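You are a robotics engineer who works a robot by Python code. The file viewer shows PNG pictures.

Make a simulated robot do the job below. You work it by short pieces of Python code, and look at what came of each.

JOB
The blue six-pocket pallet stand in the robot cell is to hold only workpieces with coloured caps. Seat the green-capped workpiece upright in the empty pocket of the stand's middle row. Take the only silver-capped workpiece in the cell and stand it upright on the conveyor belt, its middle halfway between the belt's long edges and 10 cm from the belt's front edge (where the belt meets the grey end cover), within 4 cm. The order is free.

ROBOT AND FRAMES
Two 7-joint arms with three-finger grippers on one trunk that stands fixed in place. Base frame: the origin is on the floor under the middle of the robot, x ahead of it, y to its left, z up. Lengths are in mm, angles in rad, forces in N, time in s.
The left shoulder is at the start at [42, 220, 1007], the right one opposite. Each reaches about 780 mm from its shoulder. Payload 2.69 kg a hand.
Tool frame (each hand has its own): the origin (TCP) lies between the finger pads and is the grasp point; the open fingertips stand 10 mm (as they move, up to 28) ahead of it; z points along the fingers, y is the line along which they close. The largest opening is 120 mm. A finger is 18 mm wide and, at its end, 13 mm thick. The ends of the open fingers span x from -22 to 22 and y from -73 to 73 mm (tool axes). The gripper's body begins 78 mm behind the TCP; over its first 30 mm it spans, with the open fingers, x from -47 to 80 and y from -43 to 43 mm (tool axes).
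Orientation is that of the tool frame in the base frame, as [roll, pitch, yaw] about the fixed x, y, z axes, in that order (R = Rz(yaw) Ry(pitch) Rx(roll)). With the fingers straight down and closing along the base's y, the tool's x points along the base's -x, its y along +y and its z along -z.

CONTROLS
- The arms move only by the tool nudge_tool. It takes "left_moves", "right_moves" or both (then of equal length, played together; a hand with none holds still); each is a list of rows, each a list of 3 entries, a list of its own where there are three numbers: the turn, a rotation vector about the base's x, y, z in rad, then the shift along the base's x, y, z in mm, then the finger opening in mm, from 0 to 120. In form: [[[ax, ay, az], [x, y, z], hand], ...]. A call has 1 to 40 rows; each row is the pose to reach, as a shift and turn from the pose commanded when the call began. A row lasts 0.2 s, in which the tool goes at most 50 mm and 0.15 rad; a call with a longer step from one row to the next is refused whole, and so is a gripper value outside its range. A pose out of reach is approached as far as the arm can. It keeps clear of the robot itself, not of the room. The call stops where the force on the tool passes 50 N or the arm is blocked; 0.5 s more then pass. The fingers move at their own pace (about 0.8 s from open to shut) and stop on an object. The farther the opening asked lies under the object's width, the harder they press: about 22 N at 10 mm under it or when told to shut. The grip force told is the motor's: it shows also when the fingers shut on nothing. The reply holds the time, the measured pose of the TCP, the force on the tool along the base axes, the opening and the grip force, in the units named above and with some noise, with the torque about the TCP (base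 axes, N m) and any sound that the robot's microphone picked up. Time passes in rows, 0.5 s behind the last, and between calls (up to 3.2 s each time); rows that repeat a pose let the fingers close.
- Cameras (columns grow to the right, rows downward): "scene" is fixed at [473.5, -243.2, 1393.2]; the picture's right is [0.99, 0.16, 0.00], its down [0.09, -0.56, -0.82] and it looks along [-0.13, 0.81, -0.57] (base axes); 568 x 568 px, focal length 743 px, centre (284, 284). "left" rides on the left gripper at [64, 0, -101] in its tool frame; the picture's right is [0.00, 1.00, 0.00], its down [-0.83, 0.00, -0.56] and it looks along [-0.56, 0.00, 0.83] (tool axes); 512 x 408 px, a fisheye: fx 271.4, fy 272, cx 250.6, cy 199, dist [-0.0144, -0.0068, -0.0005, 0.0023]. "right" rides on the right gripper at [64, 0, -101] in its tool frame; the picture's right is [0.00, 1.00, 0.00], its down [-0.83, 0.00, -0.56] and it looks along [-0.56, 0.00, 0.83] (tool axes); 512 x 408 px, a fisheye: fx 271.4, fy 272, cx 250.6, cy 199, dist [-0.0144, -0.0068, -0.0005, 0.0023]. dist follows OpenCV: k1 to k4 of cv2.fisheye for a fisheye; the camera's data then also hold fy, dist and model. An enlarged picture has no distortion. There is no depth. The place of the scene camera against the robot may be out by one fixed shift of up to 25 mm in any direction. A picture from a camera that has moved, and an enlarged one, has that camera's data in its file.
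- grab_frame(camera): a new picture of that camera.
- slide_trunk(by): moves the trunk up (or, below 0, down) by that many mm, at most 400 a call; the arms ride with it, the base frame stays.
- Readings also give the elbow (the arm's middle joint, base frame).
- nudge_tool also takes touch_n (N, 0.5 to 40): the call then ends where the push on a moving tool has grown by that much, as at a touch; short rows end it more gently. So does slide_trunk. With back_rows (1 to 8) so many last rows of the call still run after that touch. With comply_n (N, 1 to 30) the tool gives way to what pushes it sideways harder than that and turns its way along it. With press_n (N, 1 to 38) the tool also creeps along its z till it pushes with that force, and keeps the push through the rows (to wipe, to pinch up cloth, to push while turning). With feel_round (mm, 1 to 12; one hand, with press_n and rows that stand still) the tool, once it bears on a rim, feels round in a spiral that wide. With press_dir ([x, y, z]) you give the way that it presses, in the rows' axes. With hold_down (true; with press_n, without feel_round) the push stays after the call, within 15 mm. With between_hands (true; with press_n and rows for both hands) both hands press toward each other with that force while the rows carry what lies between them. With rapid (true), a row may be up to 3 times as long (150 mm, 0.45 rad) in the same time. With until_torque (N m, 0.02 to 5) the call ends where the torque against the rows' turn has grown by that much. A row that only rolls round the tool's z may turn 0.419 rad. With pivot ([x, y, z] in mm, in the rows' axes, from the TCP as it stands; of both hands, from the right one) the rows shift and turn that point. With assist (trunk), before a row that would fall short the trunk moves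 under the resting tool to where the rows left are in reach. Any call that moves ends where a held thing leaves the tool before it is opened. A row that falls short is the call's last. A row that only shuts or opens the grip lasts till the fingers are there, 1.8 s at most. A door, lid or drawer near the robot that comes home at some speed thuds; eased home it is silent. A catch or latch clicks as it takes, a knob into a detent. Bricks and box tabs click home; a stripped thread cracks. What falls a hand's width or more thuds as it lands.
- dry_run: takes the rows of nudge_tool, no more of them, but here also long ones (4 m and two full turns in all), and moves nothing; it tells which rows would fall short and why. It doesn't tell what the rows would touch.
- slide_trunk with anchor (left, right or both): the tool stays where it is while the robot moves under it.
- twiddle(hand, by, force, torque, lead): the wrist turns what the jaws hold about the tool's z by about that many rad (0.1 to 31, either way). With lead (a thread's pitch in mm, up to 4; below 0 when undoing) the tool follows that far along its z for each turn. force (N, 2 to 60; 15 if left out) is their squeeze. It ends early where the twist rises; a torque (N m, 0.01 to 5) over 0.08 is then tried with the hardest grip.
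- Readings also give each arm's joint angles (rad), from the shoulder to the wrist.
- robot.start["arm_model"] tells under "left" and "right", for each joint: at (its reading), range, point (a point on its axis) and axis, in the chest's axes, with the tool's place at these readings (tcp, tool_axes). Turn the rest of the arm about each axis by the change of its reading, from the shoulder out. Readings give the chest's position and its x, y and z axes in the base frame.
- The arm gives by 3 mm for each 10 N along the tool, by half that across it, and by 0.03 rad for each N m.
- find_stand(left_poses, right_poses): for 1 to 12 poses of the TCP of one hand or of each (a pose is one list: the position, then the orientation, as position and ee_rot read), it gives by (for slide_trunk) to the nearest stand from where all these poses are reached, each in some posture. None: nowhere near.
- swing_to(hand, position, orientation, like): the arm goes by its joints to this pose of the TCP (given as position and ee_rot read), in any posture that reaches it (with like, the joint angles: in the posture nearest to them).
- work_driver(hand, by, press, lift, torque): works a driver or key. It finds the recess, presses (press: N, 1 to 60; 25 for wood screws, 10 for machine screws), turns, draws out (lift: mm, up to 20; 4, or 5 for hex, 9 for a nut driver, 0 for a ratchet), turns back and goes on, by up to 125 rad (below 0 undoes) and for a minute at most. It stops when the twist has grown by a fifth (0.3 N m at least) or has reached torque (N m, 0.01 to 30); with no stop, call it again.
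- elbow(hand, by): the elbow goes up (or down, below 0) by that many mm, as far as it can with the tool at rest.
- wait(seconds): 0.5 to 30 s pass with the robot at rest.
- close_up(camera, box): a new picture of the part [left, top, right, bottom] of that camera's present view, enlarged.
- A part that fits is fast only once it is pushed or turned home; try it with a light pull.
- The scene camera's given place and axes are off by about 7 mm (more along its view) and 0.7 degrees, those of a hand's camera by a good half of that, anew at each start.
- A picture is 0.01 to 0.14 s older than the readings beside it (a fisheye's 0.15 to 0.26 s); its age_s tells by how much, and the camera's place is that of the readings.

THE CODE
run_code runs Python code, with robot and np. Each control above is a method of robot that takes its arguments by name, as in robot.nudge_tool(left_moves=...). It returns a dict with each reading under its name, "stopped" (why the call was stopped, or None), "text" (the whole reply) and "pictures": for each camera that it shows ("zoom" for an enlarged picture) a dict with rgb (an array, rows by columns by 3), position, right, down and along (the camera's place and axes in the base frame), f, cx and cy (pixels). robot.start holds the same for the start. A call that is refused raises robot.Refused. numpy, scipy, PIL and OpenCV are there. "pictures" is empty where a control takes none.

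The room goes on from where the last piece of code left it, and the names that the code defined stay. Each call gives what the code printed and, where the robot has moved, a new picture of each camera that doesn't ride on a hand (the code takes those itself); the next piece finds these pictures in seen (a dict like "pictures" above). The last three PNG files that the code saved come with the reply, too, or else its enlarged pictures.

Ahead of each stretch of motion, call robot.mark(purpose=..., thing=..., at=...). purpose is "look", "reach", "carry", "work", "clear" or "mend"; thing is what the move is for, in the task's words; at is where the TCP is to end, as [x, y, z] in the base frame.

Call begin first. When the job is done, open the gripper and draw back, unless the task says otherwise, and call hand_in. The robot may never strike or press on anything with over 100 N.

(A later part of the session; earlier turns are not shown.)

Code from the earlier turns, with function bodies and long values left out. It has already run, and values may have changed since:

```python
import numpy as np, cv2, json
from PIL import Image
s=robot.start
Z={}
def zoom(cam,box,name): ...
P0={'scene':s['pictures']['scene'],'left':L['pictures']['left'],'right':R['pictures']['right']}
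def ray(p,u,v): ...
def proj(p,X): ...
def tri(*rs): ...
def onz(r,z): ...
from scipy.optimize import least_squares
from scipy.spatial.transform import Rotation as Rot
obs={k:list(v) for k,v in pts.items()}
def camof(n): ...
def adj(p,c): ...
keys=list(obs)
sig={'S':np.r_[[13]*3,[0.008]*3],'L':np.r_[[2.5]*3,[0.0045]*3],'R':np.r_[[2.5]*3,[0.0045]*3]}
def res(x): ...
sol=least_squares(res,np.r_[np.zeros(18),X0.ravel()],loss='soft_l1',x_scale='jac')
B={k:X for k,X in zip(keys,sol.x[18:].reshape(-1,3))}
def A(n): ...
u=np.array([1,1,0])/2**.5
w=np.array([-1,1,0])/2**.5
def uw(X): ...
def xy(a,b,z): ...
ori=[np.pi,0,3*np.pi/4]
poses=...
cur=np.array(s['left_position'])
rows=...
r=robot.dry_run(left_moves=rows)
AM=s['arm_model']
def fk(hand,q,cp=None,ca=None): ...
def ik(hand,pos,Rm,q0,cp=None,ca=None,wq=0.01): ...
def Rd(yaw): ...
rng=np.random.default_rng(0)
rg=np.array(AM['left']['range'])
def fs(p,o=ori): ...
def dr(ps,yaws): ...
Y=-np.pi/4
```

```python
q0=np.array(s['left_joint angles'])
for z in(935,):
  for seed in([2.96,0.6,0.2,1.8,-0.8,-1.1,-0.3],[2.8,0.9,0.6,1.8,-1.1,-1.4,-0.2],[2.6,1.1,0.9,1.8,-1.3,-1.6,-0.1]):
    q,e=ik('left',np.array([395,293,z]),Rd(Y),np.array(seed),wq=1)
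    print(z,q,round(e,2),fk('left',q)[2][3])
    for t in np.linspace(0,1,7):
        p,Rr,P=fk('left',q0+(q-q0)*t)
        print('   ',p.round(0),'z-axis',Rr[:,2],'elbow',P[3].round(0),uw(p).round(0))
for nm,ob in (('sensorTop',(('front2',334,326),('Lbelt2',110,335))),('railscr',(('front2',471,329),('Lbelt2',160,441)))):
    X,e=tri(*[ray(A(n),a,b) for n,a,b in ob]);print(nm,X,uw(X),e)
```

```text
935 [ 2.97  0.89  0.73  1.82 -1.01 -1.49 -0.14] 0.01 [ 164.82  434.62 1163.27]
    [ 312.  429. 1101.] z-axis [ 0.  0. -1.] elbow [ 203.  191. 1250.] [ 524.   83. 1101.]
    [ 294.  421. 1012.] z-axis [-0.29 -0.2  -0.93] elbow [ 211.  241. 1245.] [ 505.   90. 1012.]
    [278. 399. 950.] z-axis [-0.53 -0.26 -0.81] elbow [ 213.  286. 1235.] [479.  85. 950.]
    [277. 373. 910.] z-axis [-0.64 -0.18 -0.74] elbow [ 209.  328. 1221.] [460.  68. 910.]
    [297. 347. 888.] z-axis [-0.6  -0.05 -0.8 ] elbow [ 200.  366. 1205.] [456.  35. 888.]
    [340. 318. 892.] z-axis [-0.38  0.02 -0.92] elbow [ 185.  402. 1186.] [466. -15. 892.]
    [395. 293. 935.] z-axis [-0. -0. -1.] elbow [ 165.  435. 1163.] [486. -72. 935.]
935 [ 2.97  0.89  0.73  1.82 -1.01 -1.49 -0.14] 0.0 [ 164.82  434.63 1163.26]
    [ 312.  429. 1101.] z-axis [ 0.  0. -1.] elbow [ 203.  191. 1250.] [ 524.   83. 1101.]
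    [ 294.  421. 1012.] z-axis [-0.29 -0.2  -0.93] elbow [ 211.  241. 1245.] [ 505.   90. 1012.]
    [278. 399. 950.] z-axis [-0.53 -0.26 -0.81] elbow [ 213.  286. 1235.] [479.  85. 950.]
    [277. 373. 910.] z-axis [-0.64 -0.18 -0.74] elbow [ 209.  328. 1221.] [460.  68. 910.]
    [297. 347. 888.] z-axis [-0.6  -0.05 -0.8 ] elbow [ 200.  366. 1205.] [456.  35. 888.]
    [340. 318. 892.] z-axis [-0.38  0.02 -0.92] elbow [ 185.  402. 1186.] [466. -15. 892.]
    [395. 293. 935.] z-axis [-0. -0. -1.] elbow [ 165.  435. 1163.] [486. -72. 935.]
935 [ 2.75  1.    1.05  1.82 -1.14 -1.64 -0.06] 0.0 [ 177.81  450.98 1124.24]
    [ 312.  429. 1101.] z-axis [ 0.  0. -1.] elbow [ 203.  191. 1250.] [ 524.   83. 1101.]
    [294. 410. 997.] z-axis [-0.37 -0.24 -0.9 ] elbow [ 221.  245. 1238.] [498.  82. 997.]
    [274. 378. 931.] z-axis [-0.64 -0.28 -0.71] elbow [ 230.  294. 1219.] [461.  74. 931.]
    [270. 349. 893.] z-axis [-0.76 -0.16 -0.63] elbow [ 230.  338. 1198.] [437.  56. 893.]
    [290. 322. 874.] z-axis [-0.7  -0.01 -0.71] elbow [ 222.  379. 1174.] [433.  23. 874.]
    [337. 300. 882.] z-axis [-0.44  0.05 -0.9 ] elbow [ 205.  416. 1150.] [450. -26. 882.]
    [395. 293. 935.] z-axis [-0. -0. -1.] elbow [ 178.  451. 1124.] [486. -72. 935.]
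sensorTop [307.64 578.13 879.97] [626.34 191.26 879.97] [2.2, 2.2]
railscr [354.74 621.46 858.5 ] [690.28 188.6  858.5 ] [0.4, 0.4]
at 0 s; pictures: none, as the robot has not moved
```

```python
corn=np.array([[a,b,10] for a in(-22,22) for b in(-73,73)]+[[a,b,-78] for a in(-47,80) for b in(-43,43)]+[[95,0,-85]])
for tgt in([395,293,980],[395,293,1000],[395,293,1020],[400,310,1000],[410,320,1000]):
  for seed in([2.96,0.8,0.6,1.8,-0.9,-1.4,-0.2],):
    q,e=ik('left',np.array(tgt),Rd(Y),np.array(seed),wq=1)
    mz=[];mt=[];tl=[]
    for t in np.linspace(0,1,21):
        p,Rr,P=fk('left',q0+(q-q0)*t)
        mz.append((p+corn@Rr.T)[:,2].min());mt.append(p[2]);tl.append(np.degrees(np.arccos(-Rr[2,2])))
    print(tgt,q,round(e,2),fk('left',q)[2][3].round(0),'min tcp',round(min(mt)),'min corner',round(min(mz)),'tilt',round(max(tl)))
```

```text
[395, 293, 980] [ 2.97  0.88  0.85  1.72 -0.98 -1.63 -0.16] 0.0 [ 165.  431. 1168.] min tcp 914 min corner 866 tilt 43
[395, 293, 1000] [ 2.97  0.87  0.9   1.67 -0.97 -1.69 -0.17] 0.0 [ 166.  428. 1171.] min tcp 926 min corner 877 tilt 43
[395, 293, 1020] [ 2.97  0.85  0.94  1.61 -0.96 -1.75 -0.18] 0.0 [ 167.  424. 1176.] min tcp 937 min corner 888 tilt 42
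[400, 310, 1000] [ 2.97  0.89  0.88  1.63 -0.99 -1.71 -0.22] 0.0 [ 164.  431. 1168.] min tcp 927 min corner 878 tilt 42
[410, 320, 1000] [ 2.97  0.86  0.84  1.57 -0.98 -1.7  -0.28] 0.0 [ 167.  428. 1171.] min tcp 930 min corner 882 tilt 40
at 0 s; pictures: none, as the robot has not moved
```

```python
tgt=np.array([397,295,1015.])
q,e=ik('left',tgt,Rd(Y),np.array([2.93,0.85,0.9,1.65,-0.95,-1.7,-0.2]),wq=1)
print(q,e)
robot.mark(purpose='reach',thing='silver-capped workpiece',at=[395,293,858])
def show(r):
    print('stopped',r['stopped'],'t',r['time_s'])
    for k in('left_position','left_ee_rot','left_force','left_wrist_torque','left_grip_width','left_finger_force','left_joint angles','left_elbow','chest position'): print(' ',k,r.get(k))
try:
    r=robot.swing_to(hand='left',position=tgt.tolist(),orientation=ori,like=q.tolist())
    print(r['text'])
except robot.Refused as ex: print('refused',ex)
```

```text
[ 2.97  0.85  0.93  1.61 -0.96 -1.74 -0.18] 0.000296666102561488
time_s: 3.5
left_position: [395.7, 295.3, 1014.4]
left_ee_rot: [-3.141, 0.001, 2.358]
left_force: [-0.1, 0.2, -0.6]
left_wrist_torque: [0.02, -0.02, 0.02]
left_grip_width: 119.7
left_finger_force: 0.1
left_joint angles: [2.979, 0.852, 0.918, 1.618, -0.958, -1.735, -0.182]
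left_elbow: [168.1, 426.3, 1175.4]
right_position: [276.9, 50.0, 1069.6]
right_ee_rot: [-3.141, -0.001, -3.139]
right_force: [0.2, 0.6, -0.4]
right_wrist_torque: [0.01, 0.03, -0.04]
right_grip_width: 119.8
right_finger_force: 0.0
right_joint angles: [2.965, 0.049, 1.415, 1.456, -0.567, -1.625, 1.349]
right_elbow: [200.2, -204.3, 1250.1]
trunk travel left (down, up): [-375.0, 63.0]
chest position: [24.6, -0.4, 1012.5]
chest axes: [[0.9251, 0.0, -0.3798], [0.0, 1.0, 0.0], [0.3798, 0.0, 0.9251]]
at 4 s; pictures: scene
```

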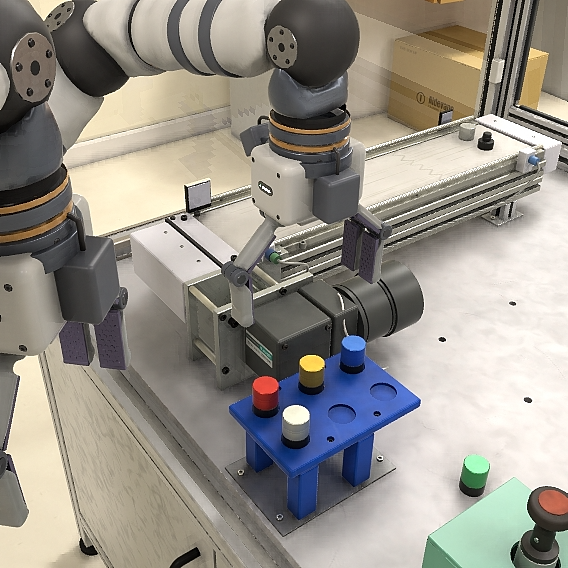

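```python
def snap(name,save=True):
    g=robot.grab_frame(camera='left');p=g['pictures']['left'];Z[name]=p
    if save: Image.fromarray(p['rgb']).resize((1024,816),Image.LANCZOS).save(name+'.png')
    print({k:v for k,v in p.items() if k in('position','right','down','along')},{k:v for k,v in g.items() if k.startswith('left_')})
    return g
g=snap('L1')
print(proj(Z['L1'],B['silver']),proj(Z['L1'],B['green']))
zoom('left',[205,90,375,260],'L1stand')
c=proj(Z['L1'],B['green']);zoom('left',[int(c[0]-45),int(c[1]-45),int(c[0]+45),int(c[1]+45)],'L1green')
```

```text
{'position': array([ 351.6,  340.6, 1116.8]), 'right': array([0.71, 0.7 , 0.  ]), 'down': array([ 0.58, -0.59,  0.56]), 'along': array([ 0.39, -0.39, -0.83])} {}
[246.74 105.23] [359.62 165.83]
at 4 s; pictures: L1.png, L1stand.png, L1green.png
```

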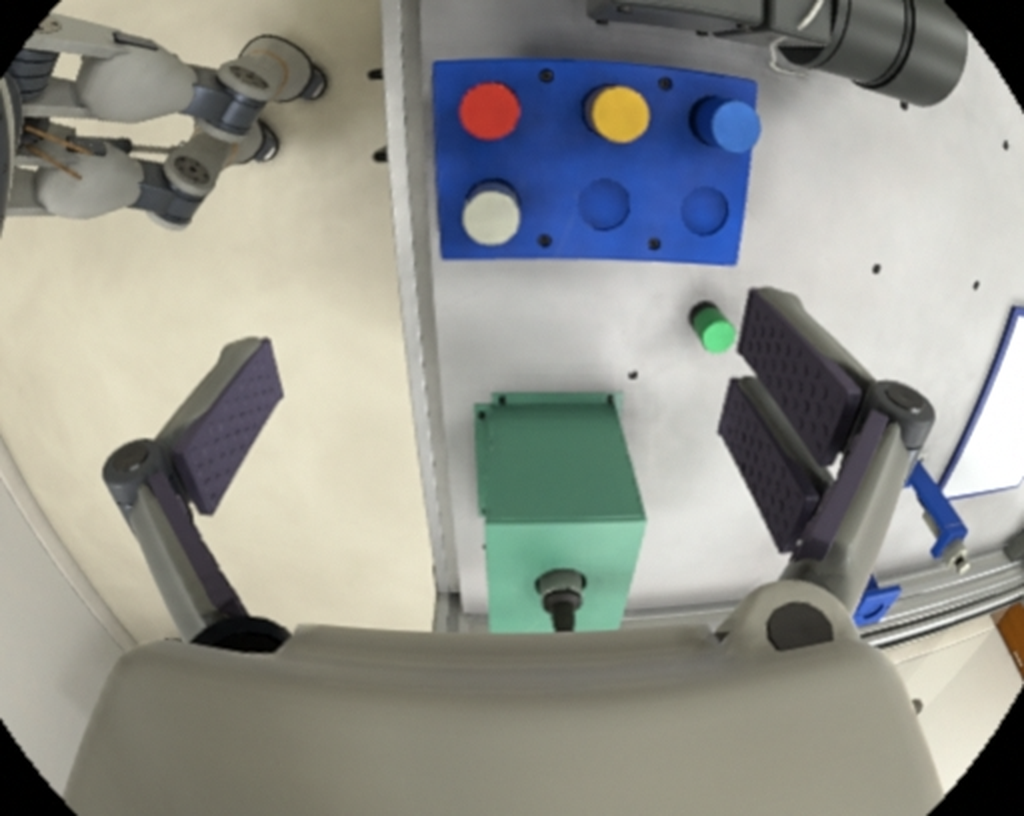

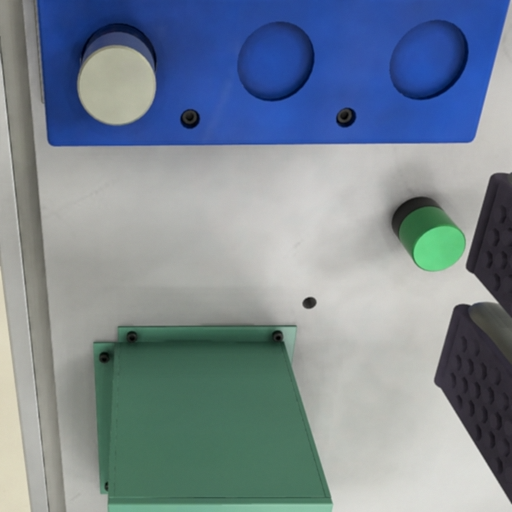

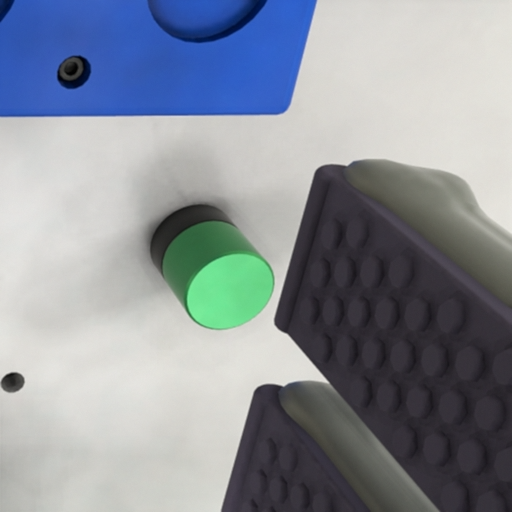

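```python
zoom('left',[210,15,390,145],'L1st')
print({k:v for k,v in Z['L1st'].items() if k!='rgb'},Z['L1st']['rgb'].shape)
for n in('L1st',):
    Image.fromarray(Z[n]['rgb']).resize(tuple(2*np.array(Z[n]['rgb'].shape[1::-1])),Image.LANCZOS).save(n+'x2.png')
print(g.keys())
```

```text
{'position': array([ 351.6,  340.6, 1116.8]), 'right': array([0.71, 0.7 , 0.  ]), 'down': array([ 0.58, -0.59,  0.56]), 'along': array([ 0.39, -0.39, -0.83]), 'f': 578.2, 'cx': 104.6, 'cy': 582.7, 'age_s': 0.164} (512, 512, 3)
dict_keys(['stopped', 'text', 'taken', 'pictures'])
at 4 s; pictures: L1st.png, L1stx2.png
```

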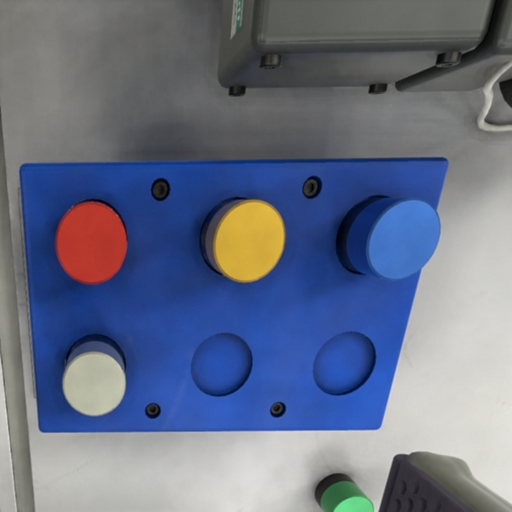

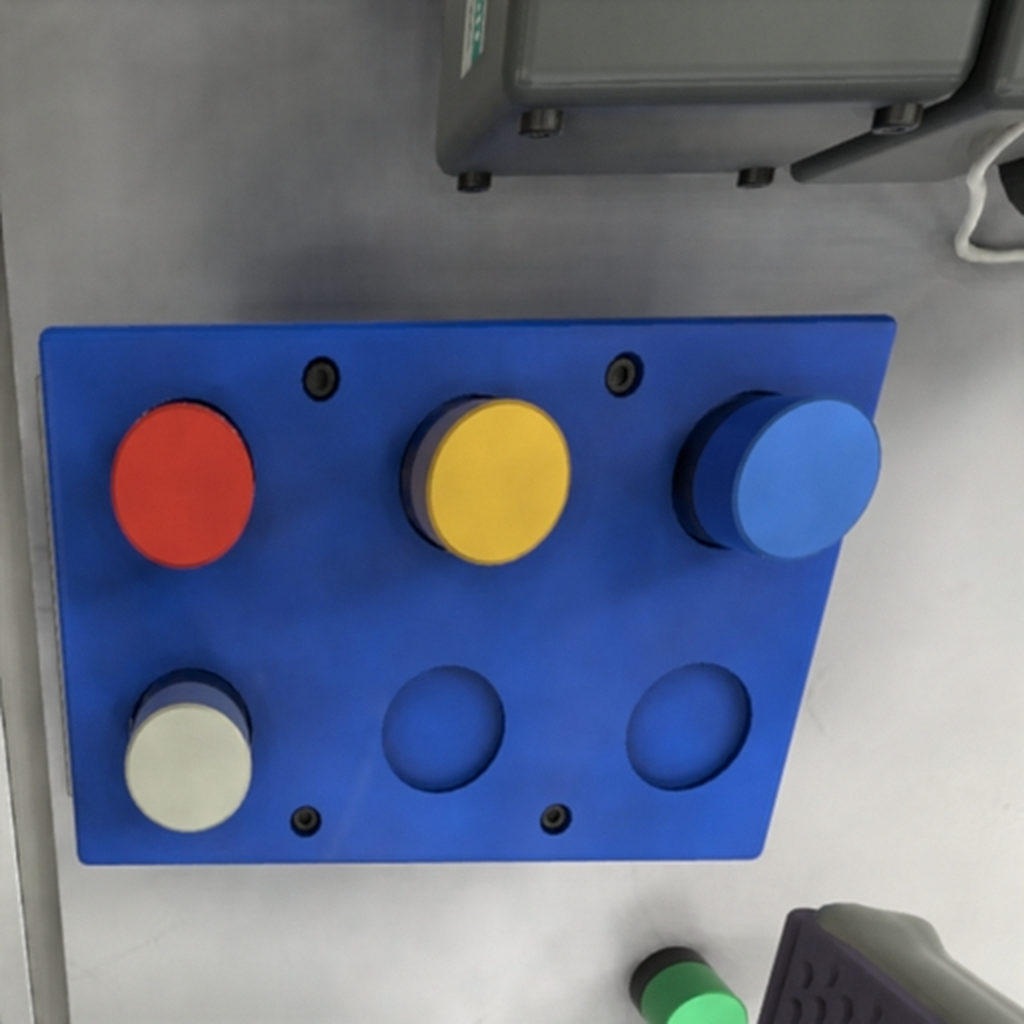

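```python
zoom('left',[70,155,180,265],'LfL')
zoom('left',[340,130,450,240],'LfR')
r1=r
def toolpose(r):
    return np.array(r['left_position']),Rot.from_euler('xyz',r['left_ee_rot']).as_matrix()
tp,tR=toolpose(r)
print('cam in tool',tR.T@(Z['L1']['position']-tp))
for n,ys,xs in(('LfL',-60,(9,-9)),('LfR',60,(22,4,-4,-22))):
    for x in xs: print(n,x,proj(Z[n],tp+tR@np.array([x,ys,10])))
```

```text
cam in tool [  63.11    0.9  -102.46]
LfL 9 [298.39  80.65]
LfL -9 [333.57 194.87]
LfR 22 [136.79 106.07]
LfR 4 [103.67 222.82]
LfR -4 [ 90.57 269.  ]
LfR -22 [ 64.12 362.25]
at 4 s; pictures: LfL.png, LfR.png
```

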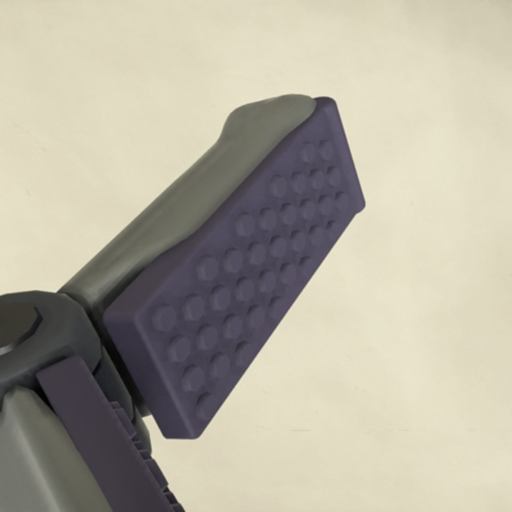

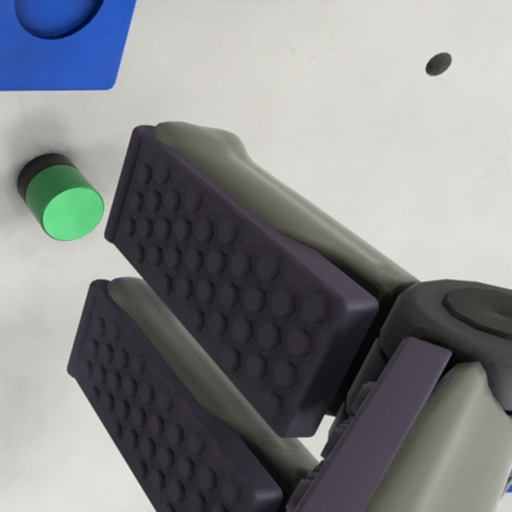

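```python
np.set_printoptions(precision=2,suppress=True,linewidth=170)
for i in range(4):
    g=robot.grab_frame(camera='left');p=g['pictures']['left'];print(p['position'],(p['right']*1000).round(1),(p['along']*1000).round(1))
print(g['text'],g['taken'] if not isinstance(g['taken'],dict) else g['taken'].keys())
def camR(p): return np.array([p['right'],p['down'],p['along']]).T
for (tp_,tR_),p in((toolpose(s),P0['left']),(toolpose(r1),Z['L1'])):
    print(tR_.T@(p['position']-tp_));print((tR_.T@camR(p)*1000).round(1))
```

```text
[ 351.6  340.6 1116.8] [709.4 704.8   4.4] [ 394.  -391.4 -831.7]
[ 351.6  340.6 1116.8] [709.4 704.8   4.4] [ 394.  -391.4 -831.7]
[ 351.6  340.6 1116.8] [709.4 704.8   4.4] [ 394.  -391.4 -831.7]
[ 351.6  340.6 1116.8] [709.4 704.8   4.4] [ 394.  -391.4 -831.7]
taken 
[  63.8    -0.21 -102.3 ]
[[  -5.5 -830.8 -556.6]
 [1000.    -4.3   -3.5]
 [   0.5 -556.6  830.8]]
[  63.11    0.9  -102.46]
[[  -5.1 -832.2 -554.5]
 [1000.    -7.     1.3]
 [  -5.  -554.5  832.3]]
at 4 s; pictures: none, as the robot has not moved
```

```python
add={'silver':('L1st',94.2,383.3),'red':('L1st',91.5,242.7),'yellow':('L1st',249.2,240.7),'blue':('L1st',403.3,238.5),'pmid':('L1st',221.8,364.5),'pfar':('L1st',344.5,363.2),
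'scr1':('L1st',152.8,410.4),'scr2':('L1st',278,409.4),'green':('L1green',229.5,290.5),'hole':('L1green',12.5,382),'boxA':('L1stand',331,503),'boxB':('L1stand',108,503)}
for k,v in add.items():
    if v not in obs[k]: obs[k].append(v)
obs['scr3']=[('L1st',160.7,189),('Lstand',281,175)]
obs['scr4']=[('L1st',312,187),('Lstand',379.5,263.5)]
for k in('cornerNear','cornerL','cornerR'): obs.pop(k,None)
def view(n):
    if n.startswith('L'):
        return 'L'+n[1] if n[1].isdigit() else 'L0'
    return camof(n)
TP={'L0':toolpose(s),'L1':toolpose(r1)}
fing=[('LfL',333,98,(1,-1,0)),('LfL',367,208,(-1,-1,0)),('LfR',134,125,(1,1,13)),('LfR',104,240,(-1,1,13)),('LfR',92,281,(1,1,-13)),('LfR',67,372,(-1,1,-13))]
def camadj(n,x,views):
    p=Z[n];v=view(n)
    if v in('S','R'): return adj(p,x[0:6] if v=='S' else x[6:12])
    Rc=camR(p);m=x[12:18];i=views.index(v);d=x[21+6*i:27+6*i]
    return adj(p,np.r_[Rc@m[:3]+d[:3],Rc@m[3:]+d[3:]])
def BA():
    global keys,views,sol,B
    keys=list(obs);views=sorted({view(o[0]) for k in keys for o in obs[k]}-{'S','R'})
    n0=21+6*len(views)
    X0=np.array([tri(*[ray(Z[n],a,b) for n,a,b in obs[k]])[0] for k in keys])
    names={o[0] for k in keys for o in obs[k]}
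    Rt=np.mean([TP[v][1].T@camR(Z[[n for n in names if view(n)==v][0]]) for v in views],0);U_,_,V_=np.linalg.svd(Rt);Rt=U_@V_
    pt=np.mean([TP[v][1].T@(Z[[n for n in names if view(n)==v][0]]['position']-TP[v][0]) for v in views],0)
    def toolcam(n,x):
        q=dict(Z[n]);q['position']=pt;q['right'],q['down'],q['along']=Rt.T
        return adj(q,np.r_[Rt@x[12:15],Rt@x[15:18]])
    def res(x):
        r=[x[0:6]/sig['S'],x[6:12]/sig['R'],x[12:18]/sig['L'],(x[18:21]-[59,10,9])/[2,1.5,0.7]]
        for i in range(len(views)): r.append(x[21+6*i:27+6*i]/np.r_[[0.5]*3,[0.002]*3])
        cams={n:camadj(n,x,views) for n in names}
        for k,Xk in zip(keys,x[n0:].reshape(-1,3)):
            for n,a,b in obs[k]: r.append((proj(cams[n],Xk)-[a,b])/0.8)
        for n,a,b,(sx,sy,x0) in fing:
            r.append((proj(toolcam(n,x),[x0+sx*x[20],sy*x[18],x[19]])-[a,b])/3)
        return np.concatenate(r)
    x0=np.zeros(n0);x0[18:21]=[59,10,9]
    sol=least_squares(res,np.r_[x0,X0.ravel()],loss='soft_l1',x_scale='jac')
    x=sol.x;B={k:X for k,X in zip(keys,x[n0:].reshape(-1,3))}
    print('S',x[:3],np.degrees(x[3:6]),'mount',x[12:15],np.degrees(x[15:18]),'fing',x[18:21]);print('views',x[21:n0].reshape(-1,6)*[1,1,1,57.3,57.3,57.3])
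    print('fingres',sol.fun[-12:]*3)
    cov=np.linalg.inv(sol.jac.T@sol.jac);sd=np.sqrt(np.diag(cov))[n0:].reshape(-1,3)
    for k,d in zip(keys,sd): print(k,B[k],uw(B[k]),'sd',d,'res',max(np.abs(proj(camadj(n,x,views),B[k])-[a,b]).max() for n,a,b in obs[k]).round(1))
    return toolcam
toolcam=BA()
def A(n): return camadj(n,sol.x,views)
```

```text
S [-13.26  -0.32 -11.01] [ 0.67 -0.64  0.01] mount [ 0.14 -1.22 -4.16] [ 0.18 -0.57  0.  ] fing [59.6   9.94  9.12]
views [[-0.12  0.05 -0.19  0.06  0.03 -0.  ]
 [ 0.14 -0.04  0.26 -0.07  0.06 -0.  ]]
fingres [ 0.65 -0.41 -0.95 -0.01  1.3  -0.17 -0.42 -1.51 -0.48  0.7  -0.99  1.1 ]
silver [392.41 290.66 860.14] [483.   -71.95 860.14] sd [1.16 1.07 2.51] res 0.3
red [354.65 328.33 860.49] [482.94 -18.61 860.49] sd [1.09 0.95 2.51] res 0.3
yellow [397.74 371.74 860.51] [544.11 -18.38 860.51] sd [1.21 0.95 2.6 ] res 0.5
blue [439.47 413.66 860.64] [603.26 -18.25 860.64] sd [1.37 1.02 2.68] res 0.7
pmid [435.56 334.09 827.48] [544.22 -71.75 827.48] sd [1.35 1.12 2.71] res 0.3
pfar [477.27 375.96 827.78] [603.33 -71.63 827.78] sd [1.53 1.15 2.79] res 0.3
scr1 [428.13 295.39 827.53] [511.61 -93.86 827.53] sd [1.32 1.18 2.67] res 0.1
scr2 [472.47 340.23 827.86] [574.67 -93.51 827.86] sd [1.49 1.17 2.74] res 0.4
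green [583.47 332.84 779.82] [ 647.93 -177.22  779.82] sd [2.02 1.49 3.05] res 0.3
cov1 [162.15 611.28 861.86] [546.9  317.58 861.86] sd [1.5  2.14 3.53] res 0.2
cov2 [194.3  579.42 861.65] [547.1  272.32 861.65] sd [1.35 1.75 3.28] res 0.2
cov3 [225.78 548.02 861.32] [547.16 227.86 861.32] sd [1.26 1.45 3.08] res 0.4
covscrL [176.81 654.53 864.21] [587.85 337.8  864.21] sd [1.59 2.8  3.8 ] res 0.4
covscrR [271.99 553.42 869.19] [583.65 199.   869.19] sd [1.28 1.7  3.06] res 0.0
boxA [594.51 227.05 880.3 ] [ 580.94 -259.83  880.3 ] sd [1.93 1.52 2.59] res 0.3
boxB [520.4  152.59 879.88] [ 475.88 -260.08  879.88] sd [1.6  1.69 2.49] res 0.4
hole [585.39 255.86 742.22] [ 594.85 -233.01  742.22] sd [2.65 1.74 3.81] res 0.6
joy [603.53 144.08 948.07] [ 528.64 -324.88  948.07] sd [2.03 1.99 2.65] res 0.0
basescr [330.39 307.23 746.61] [450.87 -16.37 746.61] sd [1.31 1.66 3.3 ] res 0.0
mscr1 [282.95 438.76 858.1 ] [510.33 110.17 858.1 ] sd [1.14 2.12 3.08] res 0.0
covscr3 [191.17 671.13 863.53] [609.74 339.38 863.53] sd [1.56 2.78 3.83] res 0.5
reflTopA [173.93 676.6  903.25] [601.41 355.44 903.25] sd [1.61 3.1  3.83] res 0.7
reflTopB [201.72 704.71 902.66] [640.95 355.67 902.66] sd [1.58 3.39 3.93] res 0.6
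scr3 [362.59 360.9  826.29] [511.58  -1.19 826.29] sd [1.21 1.01 2.91] res 0.1
scr4 [407.26 405.7  826.81] [574.85  -1.1  826.81] sd [1.38 1.06 3.01] res 0.4
at 4 s; pictures: none, as the robot has not moved
```

```python
from scipy.interpolate import PchipInterpolator
cmd=tgt.copy(); op=120.
def path(wps,op1=None,vmax=38,n=None,opf=(0,1),start=None,op0=None):
    st=cmd if start is None else np.array(start,float); o0=op if op0 is None else op0
    P=np.vstack([st]+[np.array(p,float) for p in wps])
    d=np.r_[0,np.cumsum(np.linalg.norm(np.diff(P,axis=0),axis=1))]
    f=PchipInterpolator(d,P);tt=np.linspace(0,d[-1],400);Q=f(tt);ss=np.r_[0,np.cumsum(np.linalg.norm(np.diff(Q,axis=0),axis=1))]
    if n is None: n=max(2,int(np.ceil(ss[-1]/vmax))+2)
    v=np.minimum(1,np.minimum(np.arange(n)+0.7,n-np.arange(n)-0.4)/2.2);c=np.cumsum(v)/v.sum()
    o1=o0 if op1 is None else op1
    rows=[]
    for ci in c:
        p=f(np.interp(ci*ss[-1],ss,tt));k=np.clip((ci-opf[0])/(opf[1]-opf[0]),0,1)
        rows.append([[0,0,0],(p-cmd).round(2).tolist(),float(round(o0+(o1-o0)*k,1))])
    return rows
def go(rows,**kw):
    global cmd,op,r
    r=robot.nudge_tool(left_moves=rows,**kw)
    if r['stopped'] is None: cmd=cmd+np.array(rows[-1][1])
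    else: cmd=np.array(r['left_position'],float)
    op=rows[-1][2];show(r);print(' cmd',cmd)
    extra=[l for l in r['text'].split('\n') if not l.startswith(('left_','right_','time','chest','trunk'))]
    if extra: print(extra)
    return r
rows=path([[393,291,950],[392.4,290.7,905]],op1=52,opf=(0,0.7))
print(rows)
test=[[[0,0,0],(np.array(p_)-cmd).tolist(),52] for p_ in([392.4,290.7,905],[392.4,290.7,862],[392.4,290.7,930],[322,605,960],[304,679,935],[296,700,905],[296,700,893],[296,700,930],[322,605,960],[583,333,900],[583,333,781],[583,333,890],[435,334,890],[435,334,862])]
print(robot.dry_run(left_moves=test)['text'])
d=robot.dry_run(left_moves=rows)['text'];print(d)
if 'every row' in d:
    go(rows);r2=r;TP['L2']=toolpose(r);g=snap('L2')
    print(proj(Z['L2'],B['silver']))
```

```text
[[[0, 0, 0], [-0.98, -1.03, -11.26], 110.0], [[0, 0, 0], [-2.94, -3.05, -38.69], 85.7], [[0, 0, 0], [-4.19, -4.1, -74.32], 54.3], [[0, 0, 0], [-4.56, -4.28, -100.27], 52.0], [[0, 0, 0], [-4.6, -4.3, -110.0], 52.0]]
every row is in reach
every row is in reach
stopped None t 4.9
  left_position [393.0, 292.0, 905.1]
  left_ee_rot [-3.138, -0.004, 2.358]
  left_force [0.3, -0.5, 0.1]
  left_wrist_torque [0.01, 0.0, 0.03]
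  left_grip_width 51.1
  left_finger_force 0.1
  left_joint angles [2.679, 1.026, 1.056, 1.876, -1.196, -1.59, -0.024]
  left_elbow [181.6, 455.6, 1109.3]
  chest position [23.7, -1.0, 1015.8]
 cmd [392.4 290.7 905. ]
["left joints allow a turn about the tool's z of: [2.967, -3.142]"]
{'position': array([ 347.9,  335.8, 1007.6]), 'right': array([ 0.71,  0.71, -0.  ]), 'down': array([ 0.59, -0.59,  0.55]), 'along': array([ 0.39, -0.39, -0.83])} {}
[250.49 149.91]
at 5 s; pictures: scene, L2.png
```

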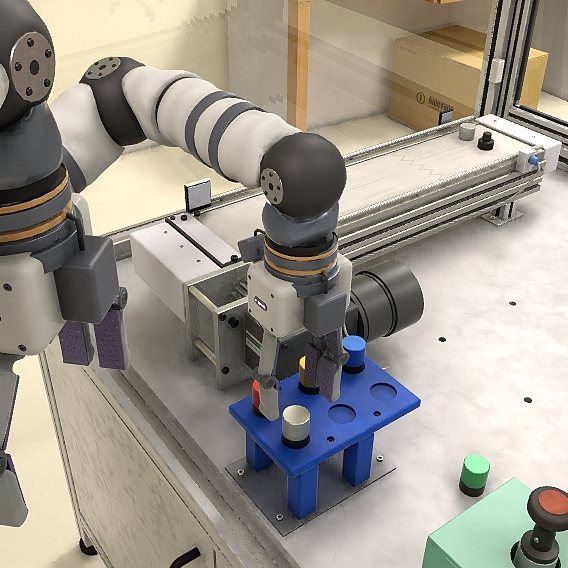

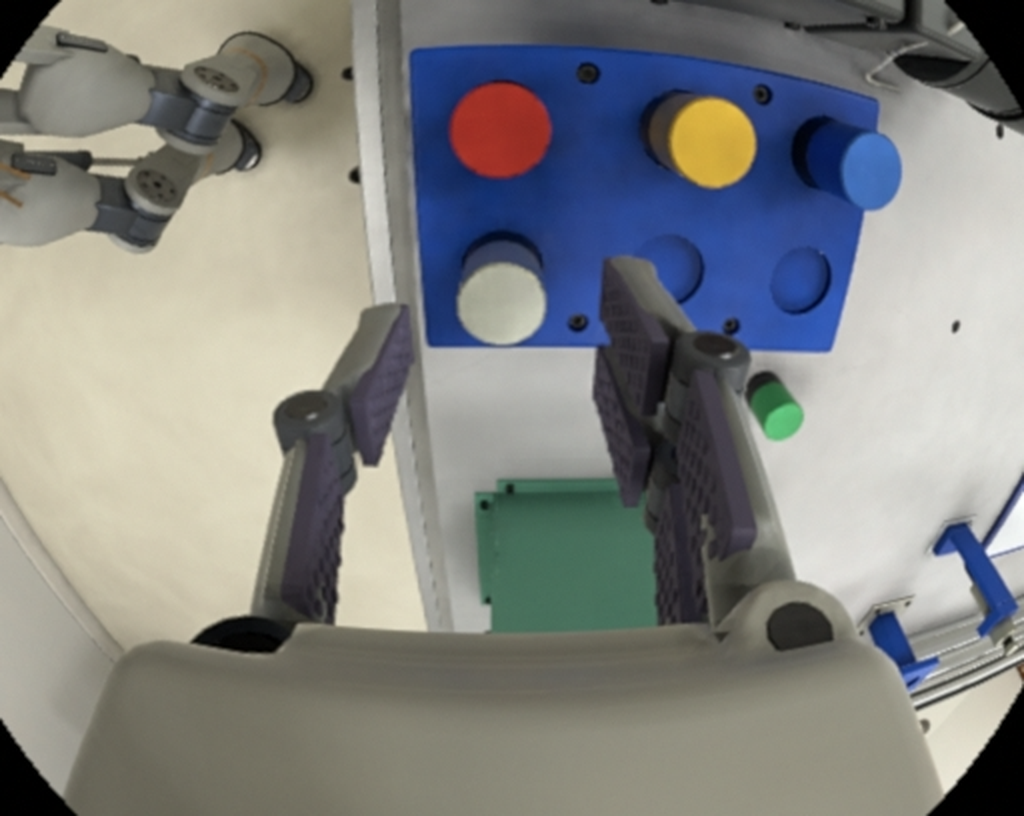

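```python
zoom('left',[185,95,325,235],'L2silv')
zoom('left',[215,10,395,190],'L2st')
zoom('left',[345,105,445,235],'L2gr')
print({k:v for k,v in Z['L2silv'].items() if k!='rgb'})
for n,ks in(('L2silv',['silver','scr1']),('L2st',['red','yellow','scr3','scr4','scr2','silver','scr1']),('L2gr',['green','pfar','scr2'])):
    q=adj(Z[n],np.r_[camR(Z[n])@sol.x[12:15],camR(Z[n])@sol.x[15:18]])
    print(n,{k:proj(q,B[k]) for k in ks})
```

```text
{'position': array([ 347.9,  335.8, 1007.6]), 'right': array([ 0.71,  0.71, -0.  ]), 'down': array([ 0.59, -0.59,  0.55]), 'along': array([ 0.39, -0.39, -0.83]), 'f': 916.7, 'cx': 238.8, 'cy': 383.3, 'age_s': 0.183}
L2silv {'silver': array([246.78, 230.21]), 'scr1': array([377.84, 261.29])}
L2st {'red': array([100.44, 237.51]), 'yellow': array([352.56, 234.73]), 'scr3': array([203.59, 153.67]), 'scr4': array([433.48, 151.2 ]), 'scr2': array([350.38, 456.83]), 'silver': array([101.22, 439.23]), 'scr1': array([178.75, 457.62])}
L2gr {'green': array([204.18, 423.41]), 'pfar': array([255.82, 174.97]), 'scr2': array([103.88, 263.47])}
at 5 s; pictures: L2silv.png, L2st.png, L2gr.png
```

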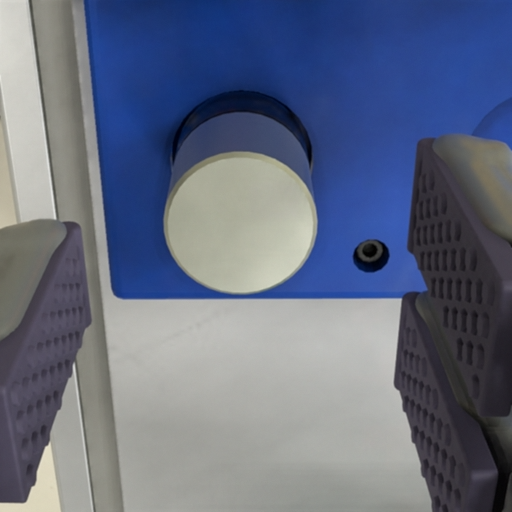

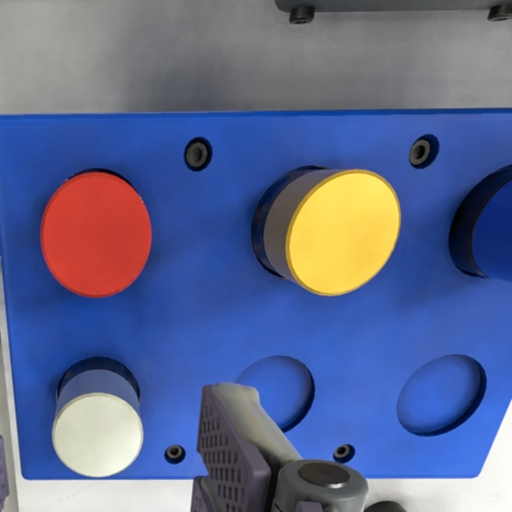

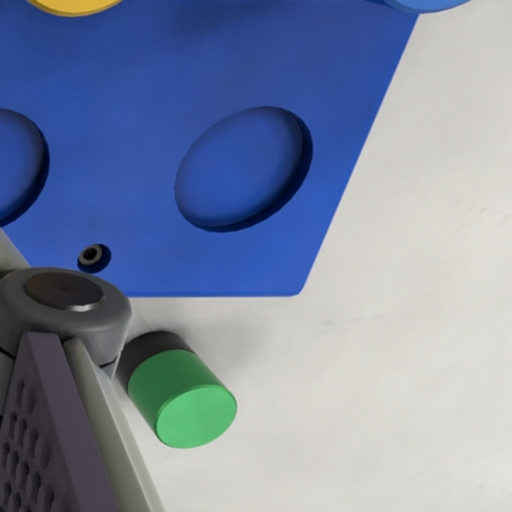

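```python
add={'silver':[('L2silv',240.5,224)],'scr1':[('L2silv',371,255.7)],'red':[('L2st',96,234.5)],'yellow':[('L2st',343.5,232.5)],'scr3':[('L2st',198,154)],'scr4':[('L2st',424,151)],'scr2':[('L2gr',94.5,258.5)],'pfar':[('L2gr',243.7,169)],'green':[('L2gr',196,415.5)]}
for k,vs in add.items():
    for v in vs:
        if v not in obs[k]: obs[k].append(v)
obs_raw={k:list(v) for k,v in obs.items()}
rad={'silver':14,'red':14,'yellow':14,'blue':14,'green':14,'pmid':15,'pfar':15}
th=np.linspace(0,2*np.pi,180,endpoint=False)
def circ(X,rr): return X+rr*np.c_[np.cos(th),np.sin(th),0*th]
def debias():
    for k in rad:
        new=[]
        for n,a,b in obs_raw[k]:
            pp=np.array([proj(Z[n],q) for q in circ(B[k],rad[k])]);bias=(pp.min(0)+pp.max(0))/2-proj(Z[n],B[k])
            new.append((n,a-bias[0],b-bias[1]))
        obs[k]=new
debias()
toolcam=BA()
tc=toolcam('L2silv',sol.x)
def ony(r_,y): o,d=r_;return o+d*(y-o[1])/d[1]
def onx(r_,x): o,d=r_;return o+d*(x-o[0])/d[0]
print('tips',[onx(ray(tc,a,b),x) for a,b,x in((80,222,9),(91,322,-9),(419,138,22),(407,250,4),(403,294,-4),(394,386,-22))])
print('cap dia',np.linalg.norm(onz(ray(A('L2silv'),164,224),B['silver'][2]-1)-onz(ray(A('L2silv'),317.5,224),B['silver'][2]-1)))
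print('pocket dia',np.linalg.norm(onz(ray(A('stand'),304,242),B['pmid'][2])-onz(ray(A('stand'),376,242),B['pmid'][2])))
print('silver in tool',np.linalg.inv(TP['L2'][1])@(B['silver']-TP['L2'][0]), 'via toolcam',onz(ray(tc,240.5,222.5),TP['L2'][0][2]-B['silver'][2]))
```

```text
S [-11.22  -6.12  -8.63] [ 0.62 -0.56  0.01] mount [ 0.6  -1.36 -4.57] [ 0.18 -0.56  0.05] fing [59.79 10.03  9.15]
views [[-0.31  0.05 -0.2   0.06  0.1   0.02]
 [ 0.31 -0.26 -0.15 -0.14  0.19  0.02]
 [ 0.05  0.31  0.56  0.01 -0.15 -0.04]]
fingres [ 0.43 -0.32 -1.13  0.09  1.15  0.14 -0.6  -1.26 -0.54  0.45 -1.09  0.85]
silver [393.05 289.88 857.07] [482.91 -72.95 857.07] sd [1.03 0.99 2.4 ] res 0.4
red [354.9  328.03 857.34] [482.9  -19.   857.34] sd [0.98 0.86 2.43] res 0.4
yellow [398.45 371.68 857.36] [544.56 -18.93 857.36] sd [1.12 0.85 2.53] res 1.0
blue [440.61 414.18 857.35] [604.43 -18.69 857.35] sd [1.3  0.92 2.61] res 0.8
pmid [436.58 333.81 823.91] [544.75 -72.67 823.91] sd [1.23 1.03 2.61] res 0.3
pfar [478.71 376.02 824.15] [604.39 -72.61 824.15] sd [1.41 1.02 2.68] res 0.3
scr1 [428.95 294.89 823.54] [511.83 -94.79 823.54] sd [1.17 1.08 2.55] res 0.4
scr2 [473.88 340.19 823.93] [575.63 -94.53 823.93] sd [1.35 1.05 2.63] res 0.4
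green [585.9  332.64 775.35] [ 649.51 -179.08  775.35] sd [1.82 1.38 2.93] res 0.7
cov1 [160.34 614.04 858.52] [547.57 320.82 858.52] sd [1.48 2.   3.44] res 0.2
cov2 [192.85 581.78 858.32] [547.75 275.02 858.32] sd [1.34 1.62 3.19] res 0.2
cov3 [224.68 550.01 858.  ] [547.79 230.05 858.  ] sd [1.25 1.34 3.  ] res 0.3
covscrL [175.14 657.86 860.77] [589.02 341.33 860.77] sd [1.58 2.65 3.73] res 0.4
covscrR [271.38 555.45 865.88] [584.66 200.87 865.88] sd [1.29 1.61 2.99] res 0.0
boxA [597.24 225.73 876.86] [ 581.92 -262.7   876.86] sd [1.75 1.45 2.48] res 0.5
boxB [522.33 150.44 876.68] [ 475.72 -262.97  876.68] sd [1.41 1.63 2.37] res 0.5
hole [587.84 254.77 737.1 ] [ 595.82 -235.52  737.1 ] sd [2.32 1.65 3.63] res 0.6
joy [606.52 142.13 945.2 ] [ 529.37 -328.37  945.2 ] sd [1.85 2.02 2.51] res 0.0
basescr [330.13 306.91 741.84] [450.45 -16.42 741.84] sd [1.15 1.59 3.2 ] res 0.0
mscr1 [282.4  439.73 854.65] [510.63 111.25 854.65] sd [1.09 2.19 3.15] res 0.0
covscr3 [189.65 674.67 860.03] [611.17 342.96 860.03] sd [1.57 2.62 3.76] res 0.5
reflTopA [172.26 680.22 900.2 ] [602.8  359.18 900.2 ] sd [1.62 2.94 3.77] res 0.6
reflTopB [200.36 708.75 899.49] [642.83 359.48 899.49] sd [1.61 3.22 3.88] res 0.5
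scr3 [362.53 361.14 823.58] [511.71  -0.98 823.58] sd [1.08 0.9  2.75] res 0.2
scr4 [407.49 406.27 823.86] [575.42  -0.86 823.86] sd [1.25 0.95 2.73] res 0.4
tips [array([  9.  , -25.77,  27.9 ]), array([ -9.  , -25.85,  27.93]), array([22.  , 25.86, 27.72]), array([ 4.  , 25.68, 27.45]), array([-4.  , 25.79, 27.71]), array([-22.  ,  25.79,  27.57])]
cap dia 27.943368982480546
pocket dia 29.862401139508517
silver in tool [-1.73 -1.29 48.03] via toolcam [-0.1  -0.82 48.03]
at 5 s; pictures: none, as the robot has not moved
```

```python
rows=path([[391.9,290.2,857.5]],op1=44,n=4)
rows.append([[0,0,0],rows[-1][1],44.]);rows.append([[0,0,0],rows[-1][1],16.])
print(rows)
go(rows);r3=r;TP['L3']=toolpose(r);g=snap('L3')
zoom('scene',[240,350,360,470],'S3')
```

```text
[[[0, 0, 0], [-0.08, -0.08, -7.23], 50.8], [[0, 0, 0], [-0.26, -0.26, -24.78], 47.8], [[0, 0, 0], [-0.43, -0.43, -41.3], 45.0], [[0, 0, 0], [-0.5, -0.5, -47.5], 44.0], [[0, 0, 0], [-0.5, -0.5, -47.5], 44.0], [[0, 0, 0], [-0.5, -0.5, -47.5], 16.0]]
stopped None t 7.2
  left_position [392.8, 290.9, 856.4]
  left_ee_rot [3.137, -0.001, 2.359]
  left_force [0.1, -0.5, -0.1]
  left_wrist_torque [0.0, 0.0, 0.0]
  left_grip_width 27.3
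  left_finger_force 21.0
  left_joint angles [2.609, 1.047, 0.993, 1.939, -1.281, -1.47, 0.002]
  left_elbow [181.6, 459.2, 1096.7]
  chest position [23.8, -0.9, 1015.8]
 cmd [391.9 290.2 857.5]
["left joints allow a turn about the tool's z of: [2.967, -3.142]"]
{'position': array([346.5, 337.5, 958. ]), 'right': array([0.71, 0.71, 0.  ]), 'down': array([ 0.59, -0.59,  0.56]), 'along': array([ 0.39, -0.39, -0.83])} {}
at 7 s; pictures: scene, L3.png, S3.png
```

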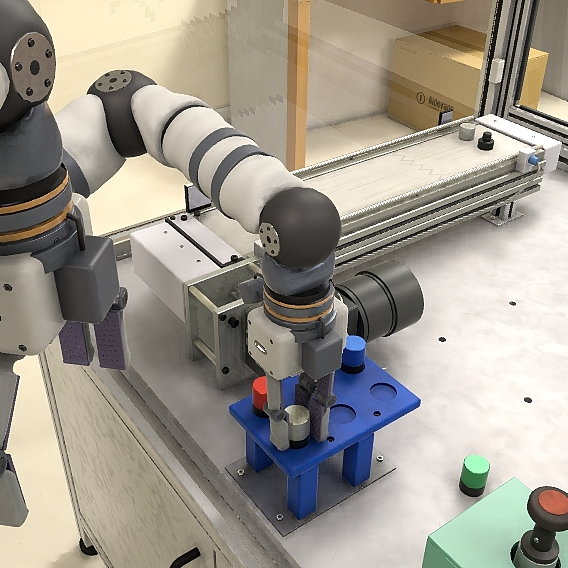

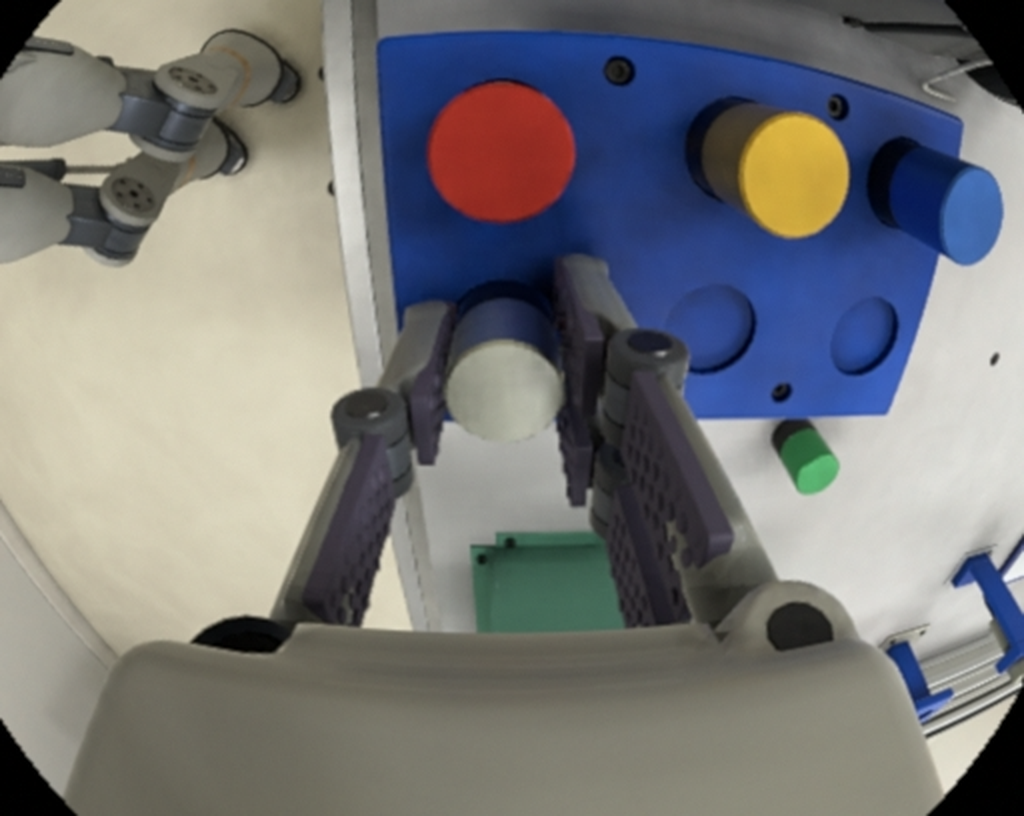

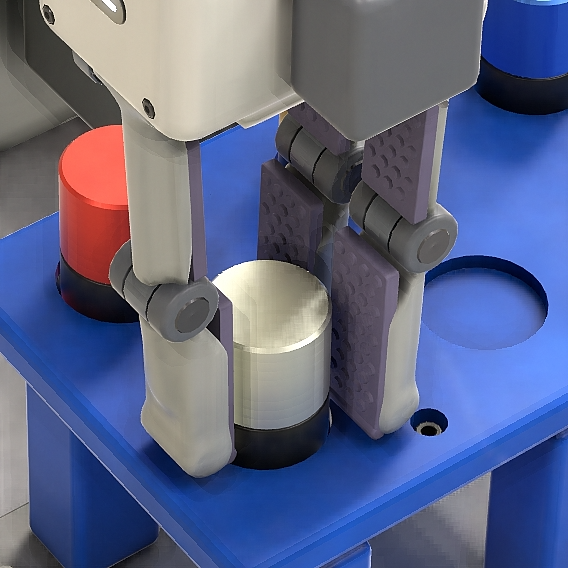

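```python
zoom('left',[205,110,395,230],'L3ref')
hov=xy(705.5,287,910)
print(hov)
rows=path([[391.9,290.2,885],[391.5,293,918],xy(520,-15,950),xy(650,195,952),xy(695,268,930),hov],vmax=42)
st=np.diff(np.array([[0,0,0]]+[x[1] for x in rows]),axis=0);print(np.linalg.norm(st,axis=1))
print(np.array([uw(cmd+x[1]) for x in rows]))
d=robot.dry_run(left_moves=rows+[[[0,0,0],(hov-[0,0,24]-cmd).tolist(),16]])['text'];print(d)
if 'every row' in d:
    robot.mark(purpose='carry',thing='silver-capped workpiece',at=[float(hov[0]),float(hov[1]),889])
    go(rows);r4=r;TP['L4']=toolpose(r);g=snap('L4')
```

```text
[295.92 701.8  910.  ]
[13.22 32.11 38.83 41.36 41.54 41.56 41.56 41.56 41.57 41.56 41.45 41.52 29.89 11.33]
[[482.32 -71.91 870.72]
 [482.81 -71.26 902.82]
 [494.15 -54.54 935.98]
 [515.61 -21.79 949.3 ]
 [537.97  13.19 950.61]
 [560.01  48.43 951.16]
 [581.84  83.79 951.55]
 [603.54 119.23 951.81]
 [625.23 154.69 951.95]
 [646.98 190.11 952.  ]
 [668.8  225.09 947.67]
 [689.53 258.7  934.87]
 [701.95 280.4  918.5 ]
 [705.49 287.   910.  ]]
every row is in reach
stopped None t 10.5
  left_position [294.7, 701.9, 908.5]
  left_ee_rot [3.138, 0.0, 2.358]
  left_force [0.6, -0.4, -1.4]
  left_wrist_torque [0.01, 0.0, 0.01]
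  left_grip_width 27.3
  left_finger_force 21.7
  left_joint angles [2.641, 1.265, 1.098, 0.497, -1.639, -1.82, -1.607]
  left_elbow [138.9, 488.9, 1063.9]
  chest position [23.8, -0.1, 1012.9]
 cmd [295.92 701.8  910.  ]
["left joints allow a turn about the tool's z of: [1.396, -4.538]"]
{'position': array([ 250.1,  746.4, 1010.6]), 'right': array([0.71, 0.71, 0.  ]), 'down': array([ 0.59, -0.59,  0.56]), 'along': array([ 0.39, -0.39, -0.83])} {}
at 11 s; pictures: scene, L3ref.png, L4.png
```

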